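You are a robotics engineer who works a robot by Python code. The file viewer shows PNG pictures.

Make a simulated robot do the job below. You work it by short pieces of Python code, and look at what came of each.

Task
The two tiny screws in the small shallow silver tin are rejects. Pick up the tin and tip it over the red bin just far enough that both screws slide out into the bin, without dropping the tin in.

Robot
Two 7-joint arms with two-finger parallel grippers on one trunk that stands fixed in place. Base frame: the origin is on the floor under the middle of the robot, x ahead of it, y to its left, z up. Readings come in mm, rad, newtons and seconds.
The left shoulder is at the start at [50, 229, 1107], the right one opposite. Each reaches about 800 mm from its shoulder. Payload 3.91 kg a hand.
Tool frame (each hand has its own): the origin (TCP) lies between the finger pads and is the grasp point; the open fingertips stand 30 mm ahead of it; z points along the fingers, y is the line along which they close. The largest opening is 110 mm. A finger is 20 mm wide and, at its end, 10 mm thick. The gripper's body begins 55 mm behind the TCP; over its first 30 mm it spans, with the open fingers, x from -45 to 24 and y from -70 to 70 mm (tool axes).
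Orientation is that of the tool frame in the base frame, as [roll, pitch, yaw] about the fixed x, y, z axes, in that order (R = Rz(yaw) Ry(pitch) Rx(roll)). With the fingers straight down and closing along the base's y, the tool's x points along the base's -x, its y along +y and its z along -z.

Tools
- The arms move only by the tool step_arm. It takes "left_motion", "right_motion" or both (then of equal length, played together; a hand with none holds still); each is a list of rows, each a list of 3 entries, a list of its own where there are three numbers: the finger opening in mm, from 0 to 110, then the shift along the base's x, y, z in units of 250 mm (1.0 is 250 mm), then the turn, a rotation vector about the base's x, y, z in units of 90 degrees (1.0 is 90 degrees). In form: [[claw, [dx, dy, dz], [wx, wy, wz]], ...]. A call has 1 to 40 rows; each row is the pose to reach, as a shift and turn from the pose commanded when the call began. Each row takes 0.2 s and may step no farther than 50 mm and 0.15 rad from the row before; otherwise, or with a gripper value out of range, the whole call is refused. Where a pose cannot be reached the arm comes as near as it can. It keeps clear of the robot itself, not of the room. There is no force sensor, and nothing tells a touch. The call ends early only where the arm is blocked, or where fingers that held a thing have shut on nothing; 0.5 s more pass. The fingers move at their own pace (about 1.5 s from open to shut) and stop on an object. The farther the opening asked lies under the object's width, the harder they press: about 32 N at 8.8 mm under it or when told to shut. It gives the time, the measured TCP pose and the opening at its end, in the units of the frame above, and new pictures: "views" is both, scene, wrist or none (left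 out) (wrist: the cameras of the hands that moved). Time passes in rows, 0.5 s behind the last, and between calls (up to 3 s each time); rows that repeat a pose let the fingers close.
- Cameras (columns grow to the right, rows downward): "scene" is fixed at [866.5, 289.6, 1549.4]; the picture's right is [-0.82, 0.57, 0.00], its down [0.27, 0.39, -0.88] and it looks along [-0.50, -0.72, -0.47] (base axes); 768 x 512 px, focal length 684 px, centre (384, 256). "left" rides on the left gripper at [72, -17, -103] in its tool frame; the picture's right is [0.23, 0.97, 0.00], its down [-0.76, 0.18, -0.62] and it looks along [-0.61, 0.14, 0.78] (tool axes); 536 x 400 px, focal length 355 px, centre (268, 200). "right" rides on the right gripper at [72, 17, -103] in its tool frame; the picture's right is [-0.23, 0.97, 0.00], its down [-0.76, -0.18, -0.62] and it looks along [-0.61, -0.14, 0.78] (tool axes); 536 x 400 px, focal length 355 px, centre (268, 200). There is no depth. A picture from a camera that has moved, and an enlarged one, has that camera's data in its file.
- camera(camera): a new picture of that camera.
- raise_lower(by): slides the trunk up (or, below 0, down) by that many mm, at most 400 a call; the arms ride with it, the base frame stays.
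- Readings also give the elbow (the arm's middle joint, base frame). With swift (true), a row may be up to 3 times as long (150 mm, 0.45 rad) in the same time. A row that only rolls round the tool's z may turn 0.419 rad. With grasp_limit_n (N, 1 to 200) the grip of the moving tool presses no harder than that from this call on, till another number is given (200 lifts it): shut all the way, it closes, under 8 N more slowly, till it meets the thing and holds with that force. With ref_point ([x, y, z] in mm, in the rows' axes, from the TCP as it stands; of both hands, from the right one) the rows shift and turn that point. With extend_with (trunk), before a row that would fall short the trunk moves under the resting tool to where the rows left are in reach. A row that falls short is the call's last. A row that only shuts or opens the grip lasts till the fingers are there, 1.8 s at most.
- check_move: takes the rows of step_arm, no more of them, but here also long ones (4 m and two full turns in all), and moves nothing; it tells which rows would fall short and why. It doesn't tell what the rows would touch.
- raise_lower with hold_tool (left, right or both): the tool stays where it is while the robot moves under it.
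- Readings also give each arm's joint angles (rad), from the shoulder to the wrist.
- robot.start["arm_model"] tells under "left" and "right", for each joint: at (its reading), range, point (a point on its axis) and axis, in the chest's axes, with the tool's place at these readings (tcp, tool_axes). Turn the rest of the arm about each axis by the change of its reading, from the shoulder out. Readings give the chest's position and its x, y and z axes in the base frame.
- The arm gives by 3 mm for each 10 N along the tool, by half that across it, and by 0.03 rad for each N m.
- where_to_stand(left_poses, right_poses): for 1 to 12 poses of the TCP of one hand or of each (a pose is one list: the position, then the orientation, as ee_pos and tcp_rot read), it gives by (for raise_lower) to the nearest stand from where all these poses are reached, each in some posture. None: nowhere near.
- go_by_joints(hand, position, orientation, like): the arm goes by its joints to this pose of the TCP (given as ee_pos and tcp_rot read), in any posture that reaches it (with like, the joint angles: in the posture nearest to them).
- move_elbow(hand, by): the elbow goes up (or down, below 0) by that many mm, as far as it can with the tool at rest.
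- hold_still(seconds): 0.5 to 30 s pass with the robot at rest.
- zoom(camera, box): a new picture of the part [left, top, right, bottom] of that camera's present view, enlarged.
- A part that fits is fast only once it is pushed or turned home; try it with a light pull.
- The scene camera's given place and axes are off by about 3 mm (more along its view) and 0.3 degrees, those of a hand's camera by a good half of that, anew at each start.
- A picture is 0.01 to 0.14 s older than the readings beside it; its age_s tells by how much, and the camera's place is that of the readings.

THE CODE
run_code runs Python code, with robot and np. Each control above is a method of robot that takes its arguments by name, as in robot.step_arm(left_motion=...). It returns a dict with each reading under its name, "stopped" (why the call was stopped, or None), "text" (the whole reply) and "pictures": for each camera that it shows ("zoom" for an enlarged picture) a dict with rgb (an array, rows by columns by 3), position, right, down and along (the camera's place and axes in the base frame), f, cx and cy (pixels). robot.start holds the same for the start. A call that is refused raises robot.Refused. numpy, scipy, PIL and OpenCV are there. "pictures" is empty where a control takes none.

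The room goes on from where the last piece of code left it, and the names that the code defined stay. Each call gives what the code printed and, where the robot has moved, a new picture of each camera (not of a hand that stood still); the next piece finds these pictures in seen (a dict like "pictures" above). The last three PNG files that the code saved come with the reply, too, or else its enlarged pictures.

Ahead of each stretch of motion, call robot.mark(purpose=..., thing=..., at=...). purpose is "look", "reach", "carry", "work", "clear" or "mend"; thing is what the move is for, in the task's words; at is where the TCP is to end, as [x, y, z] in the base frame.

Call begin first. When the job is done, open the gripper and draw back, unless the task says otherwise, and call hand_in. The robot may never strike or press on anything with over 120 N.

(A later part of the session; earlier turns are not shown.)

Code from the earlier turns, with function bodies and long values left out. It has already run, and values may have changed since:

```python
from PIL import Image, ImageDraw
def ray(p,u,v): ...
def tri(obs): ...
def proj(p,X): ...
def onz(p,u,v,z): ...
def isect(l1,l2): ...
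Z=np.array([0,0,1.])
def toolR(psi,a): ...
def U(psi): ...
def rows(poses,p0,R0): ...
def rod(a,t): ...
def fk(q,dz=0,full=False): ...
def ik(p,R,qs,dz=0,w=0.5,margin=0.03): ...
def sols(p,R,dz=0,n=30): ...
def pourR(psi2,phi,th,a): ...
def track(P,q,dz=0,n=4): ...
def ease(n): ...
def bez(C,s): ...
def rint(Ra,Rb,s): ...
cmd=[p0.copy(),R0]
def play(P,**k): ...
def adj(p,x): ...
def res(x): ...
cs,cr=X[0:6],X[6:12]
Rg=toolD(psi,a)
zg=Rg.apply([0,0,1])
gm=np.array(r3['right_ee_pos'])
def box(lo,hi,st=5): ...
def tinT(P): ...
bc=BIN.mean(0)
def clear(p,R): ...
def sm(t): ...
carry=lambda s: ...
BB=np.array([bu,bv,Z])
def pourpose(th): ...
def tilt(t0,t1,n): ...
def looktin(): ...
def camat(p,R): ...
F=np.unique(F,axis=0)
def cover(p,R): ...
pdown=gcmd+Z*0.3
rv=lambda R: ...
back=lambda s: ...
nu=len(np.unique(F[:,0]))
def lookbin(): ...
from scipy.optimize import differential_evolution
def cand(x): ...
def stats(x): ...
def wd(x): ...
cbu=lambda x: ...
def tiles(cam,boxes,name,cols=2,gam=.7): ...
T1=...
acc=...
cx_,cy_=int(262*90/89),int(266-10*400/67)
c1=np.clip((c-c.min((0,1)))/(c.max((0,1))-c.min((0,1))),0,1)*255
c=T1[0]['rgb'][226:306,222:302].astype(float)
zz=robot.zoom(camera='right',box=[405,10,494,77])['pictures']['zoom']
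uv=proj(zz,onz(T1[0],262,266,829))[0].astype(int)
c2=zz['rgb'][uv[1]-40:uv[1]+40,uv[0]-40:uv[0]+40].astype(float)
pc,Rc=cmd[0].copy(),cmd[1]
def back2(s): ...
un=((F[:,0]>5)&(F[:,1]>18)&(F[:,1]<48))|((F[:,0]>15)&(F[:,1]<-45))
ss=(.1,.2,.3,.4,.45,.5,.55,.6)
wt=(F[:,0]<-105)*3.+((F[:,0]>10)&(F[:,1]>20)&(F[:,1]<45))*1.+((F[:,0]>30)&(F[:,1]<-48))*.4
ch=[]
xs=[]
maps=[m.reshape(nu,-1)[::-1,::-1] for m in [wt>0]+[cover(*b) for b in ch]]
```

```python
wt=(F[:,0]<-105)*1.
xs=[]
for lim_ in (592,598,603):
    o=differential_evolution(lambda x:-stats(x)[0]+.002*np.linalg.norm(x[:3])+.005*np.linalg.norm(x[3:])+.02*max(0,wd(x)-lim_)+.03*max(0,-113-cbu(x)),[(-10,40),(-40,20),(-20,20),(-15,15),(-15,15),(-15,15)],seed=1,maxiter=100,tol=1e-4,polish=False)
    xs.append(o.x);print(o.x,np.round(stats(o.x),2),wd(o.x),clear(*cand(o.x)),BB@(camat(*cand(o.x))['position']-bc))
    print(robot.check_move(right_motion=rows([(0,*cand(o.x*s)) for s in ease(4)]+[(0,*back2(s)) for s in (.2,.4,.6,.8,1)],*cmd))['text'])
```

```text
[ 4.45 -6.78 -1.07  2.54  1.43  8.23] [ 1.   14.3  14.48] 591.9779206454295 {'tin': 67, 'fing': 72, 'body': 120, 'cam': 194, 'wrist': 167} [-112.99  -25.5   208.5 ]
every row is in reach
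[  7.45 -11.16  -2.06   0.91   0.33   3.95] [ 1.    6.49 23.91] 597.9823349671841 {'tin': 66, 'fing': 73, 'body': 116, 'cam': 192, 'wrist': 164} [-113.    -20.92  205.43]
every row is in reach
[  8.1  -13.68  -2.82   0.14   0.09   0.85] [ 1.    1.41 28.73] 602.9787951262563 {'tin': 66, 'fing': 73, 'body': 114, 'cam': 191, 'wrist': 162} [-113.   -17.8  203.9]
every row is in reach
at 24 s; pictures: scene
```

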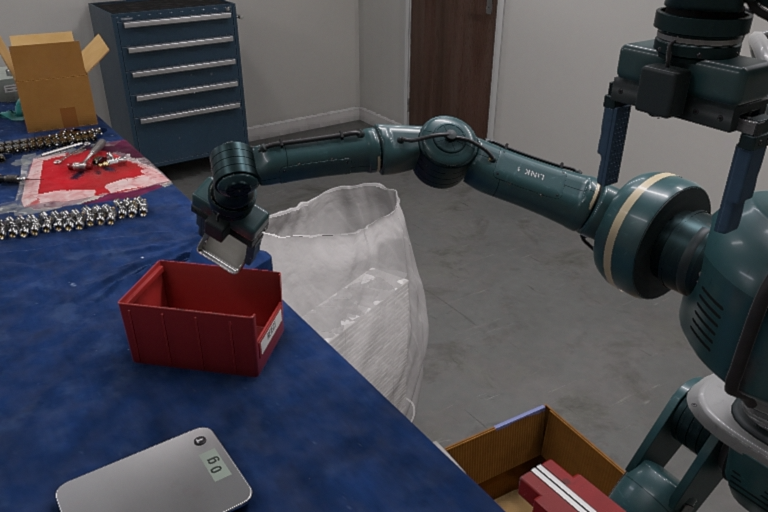

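```python
P=[(0,*cand(xs[1]*s)) for s in ease(4)]
robot.mark(purpose='look',thing='screws in the red bin',at=P[-1][1].tolist())
r10=play(P)
z_=robot.zoom(camera='right',box=[376,0,536,120])
z_=robot.zoom(camera='right',box=[376,90,536,210])
z_=robot.zoom(camera='right',box=[190,10,430,230])
```

```text
stopped None t 25.2 pos [520.8, -677.1, 1044.4] err [ 0.71 -2.38 -1.22] [-0.09 -0.23  0.03] grip 79.2
[-1.114, 2.372, 0.593, 0.532, 1.703, -1.396, -0.955] [262.4, -435.8, 1192.8] [0.5, -0.8, 1106.4]
at 25 s; pictures: scene, right, 110_zoom.png, 111_zoom.png, 112_zoom.png
```

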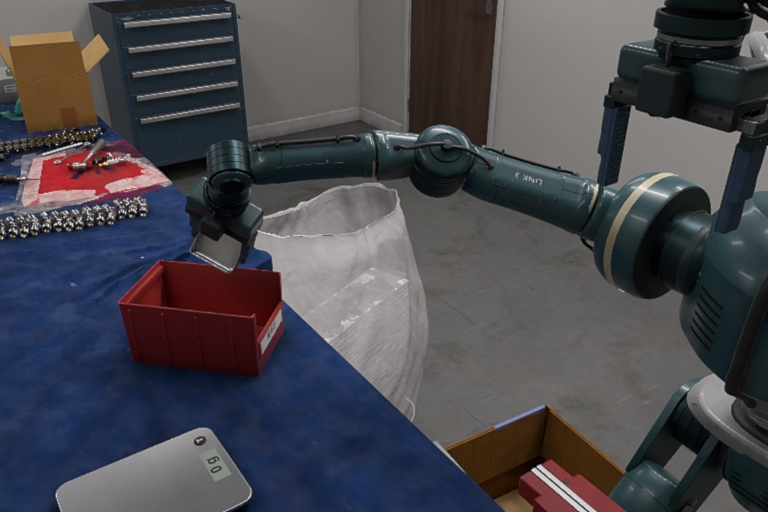

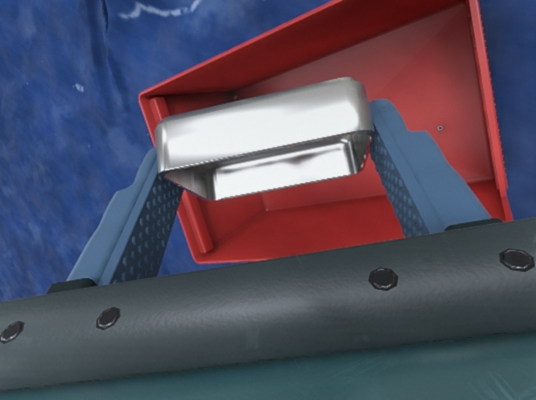

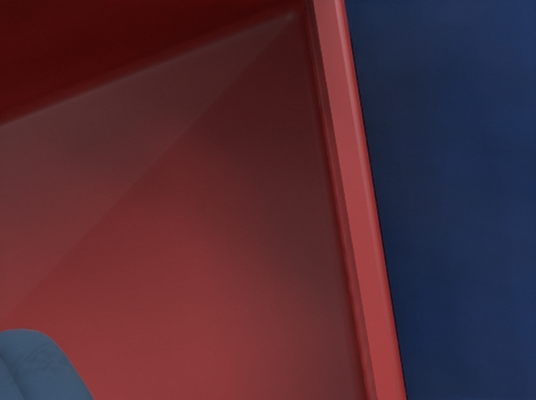

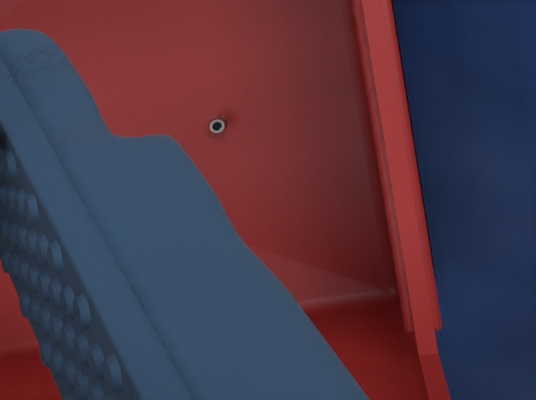

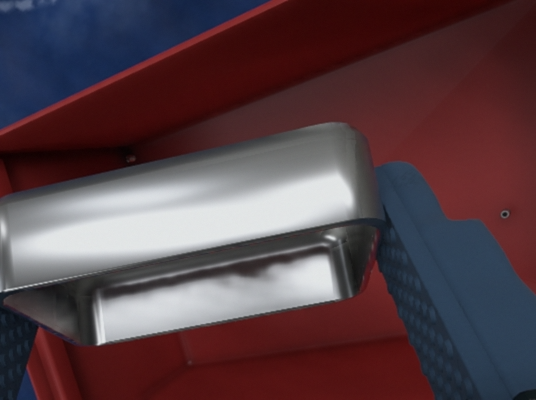

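```python
zz=robot.zoom(camera='right',box=[190,48,279,115])['pictures']['zoom']
im=(255*(zz['rgb']/255.)**.6).astype('uint8')[190:360,165:385]
Image.fromarray(im).resize((880,680),Image.BICUBIC).save('corner.png')
print(BB@(onz(adj(seen['right'],cr),236,97,826)-bc))
```

```text
[ 107.38  -61.56 -120.  ]
at 25 s; pictures: corner.png
```

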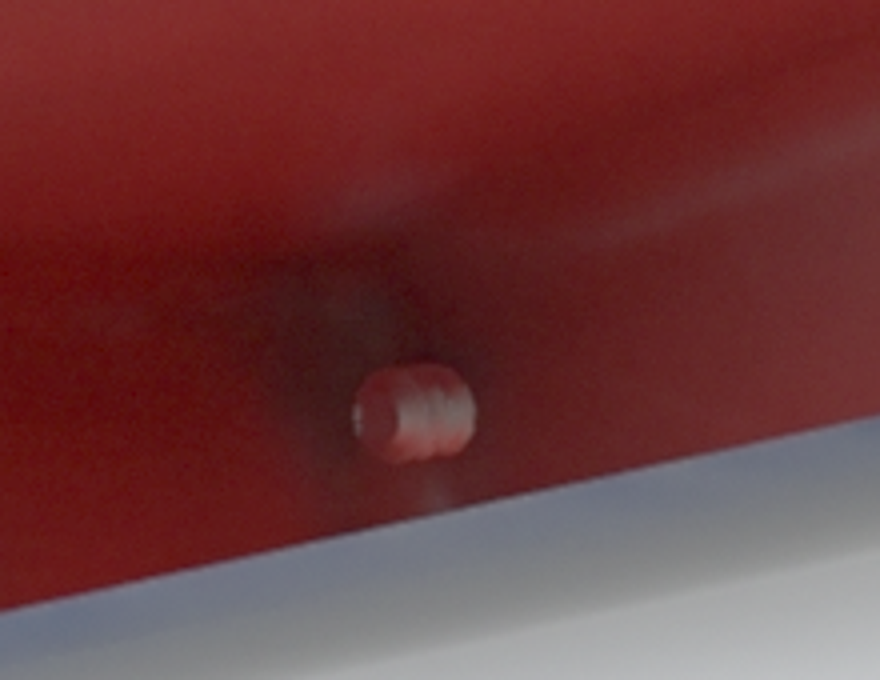

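```python
pc,Rc=cmd[0].copy(),cmd[1]
def back2(s): return bez([pc,pc+[-10,130,20],pdown+[-12,-45,215],pdown+Z*110,pdown],s),rint(Rc,Rg,1-(1-min(1,s/.88))**1.4)
n=23;w=np.minimum(1,np.minimum((np.arange(n)+.6)/4,(n-np.arange(n)-.6)/7));ss=np.cumsum(w)/w.sum()
P=[(0,*back2(s)) for s in ss]
print(min(min(clear(p,R).values()) for _,p,R in P),max((b[2]*a_[2].inv()).magnitude() for a_,b in zip(P[:-1],P[1:])))
ck=robot.check_move(right_motion=rows(P,*cmd))['text'];print(ck)
if 'every row' in ck:
    robot.mark(purpose='carry',thing='small shallow silver tin',at=pdown.tolist())
    r11=play(P);print('vs grasp',np.array(r11['right_ee_pos'])-gm)
    za=robot.zoom(camera='scene',box=[255,390,405,490])
    zc=robot.zoom(camera='right',box=[100,40,460,300])
```

```text
38 0.13224748140962833
every row is in reach
stopped None t 30.1 pos [524.2, -370.5, 852.8] err [ 1.55 -1.8  -1.  ] [-0.08  0.22  0.16] grip 79.2
[-1.119, 2.318, 0.583, 1.847, 0.887, -1.019, 2.007] [254.1, -449.7, 1187.7] [0.4, -0.7, 1105.6]
vs grasp [1.2 0.2 1.6]
at 30 s; pictures: scene, right, 117_zoom.png, 118_zoom.png
```

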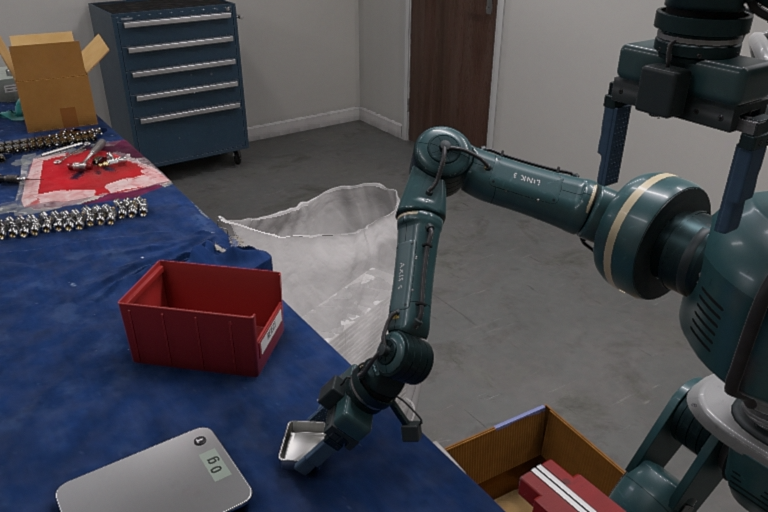

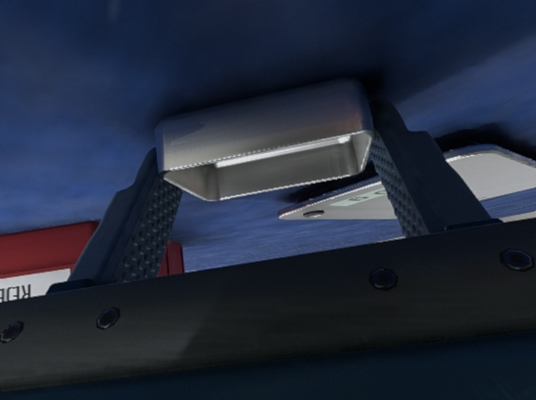

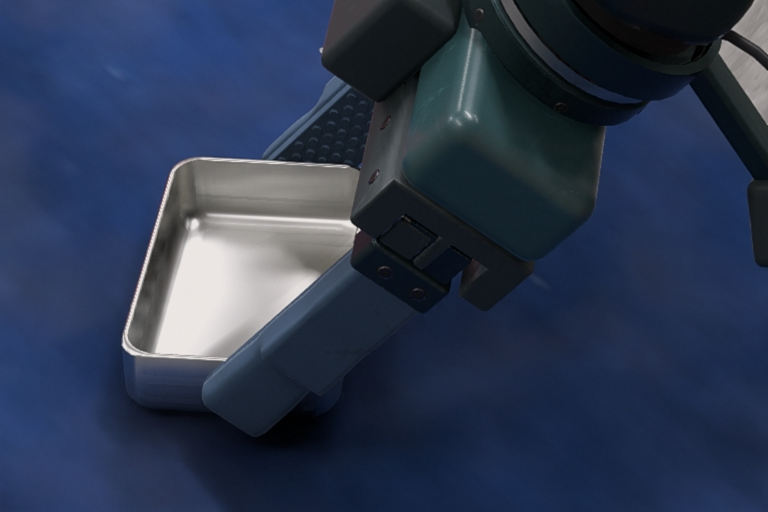

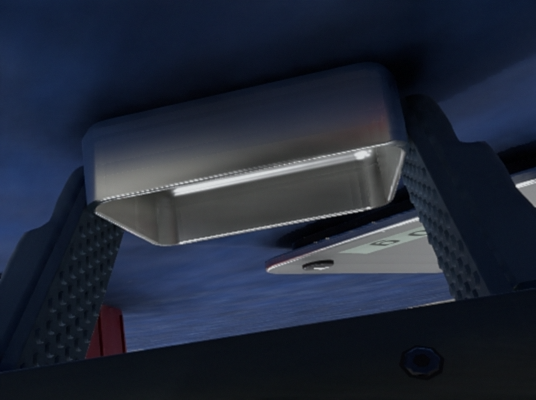

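```python
ps=cmd[0]-Z*1.2;pend=ps-zg*120+Z*50
robot.mark(purpose='clear',thing='small shallow silver tin',at=pend.tolist())
P=[(0,ps,Rg),(102,ps,Rg)]+[(102,bez([ps,ps-zg*50+Z*10,pend],s),Rg) for s in ease(8)]
r12=play(P)
za=robot.zoom(camera='scene',box=[250,400,370,490])
zb_=robot.zoom(camera='scene',box=[0,230,480,512])
```

```text
stopped None t 32.7 pos [465.3, -320.1, 993.3] err [ 2.37 -0.22 -1.23] [-0.08  0.22  0.16] grip 102.6
[-0.703, 2.26, 0.653, 2.162, 1.197, -1.306, 1.894] [194.2, -461.2, 1254.4] [1.6, -1.3, 1106.0]
at 33 s; pictures: scene, right, 121_zoom.png, 122_zoom.png
```

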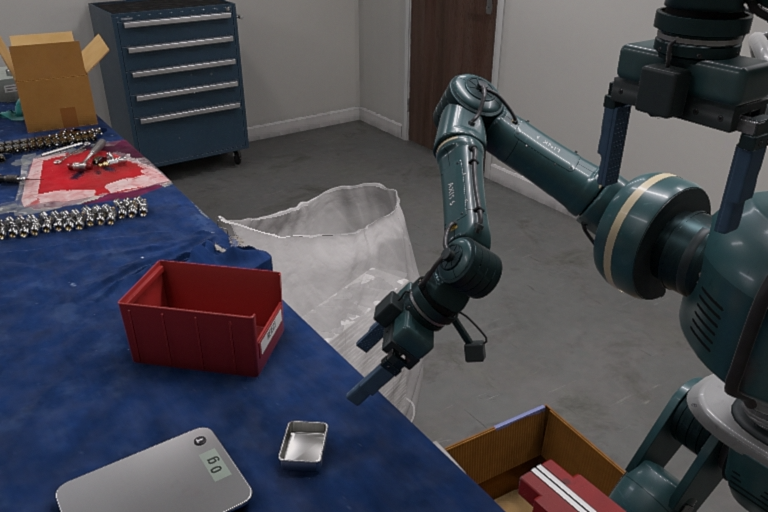

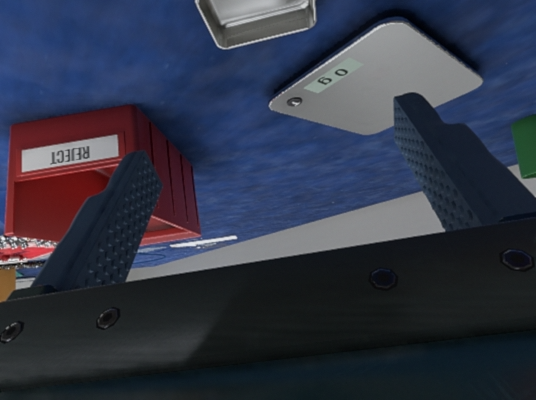

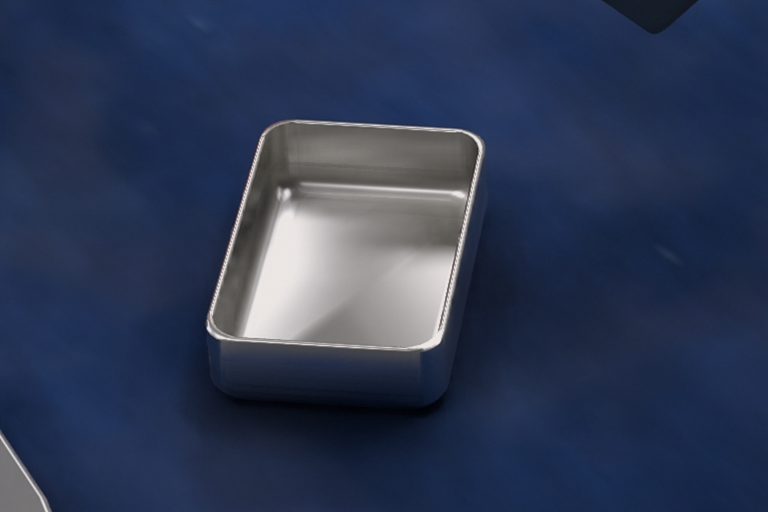

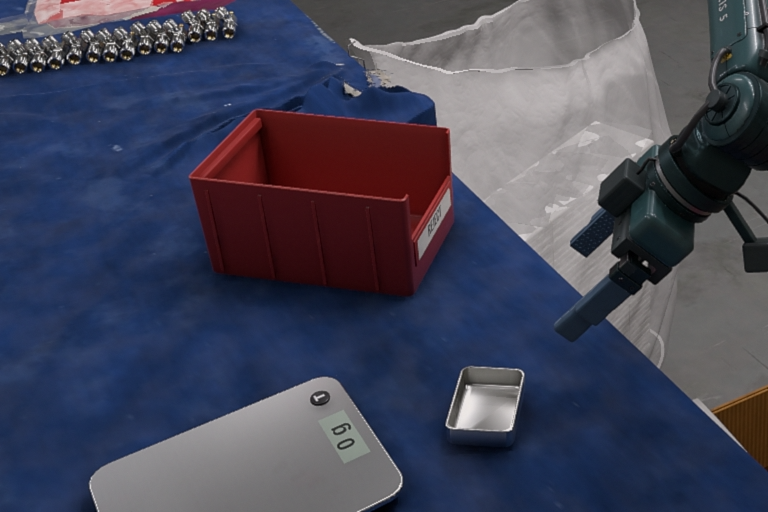

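Request:
hand_in()

```text
Handed in.
```

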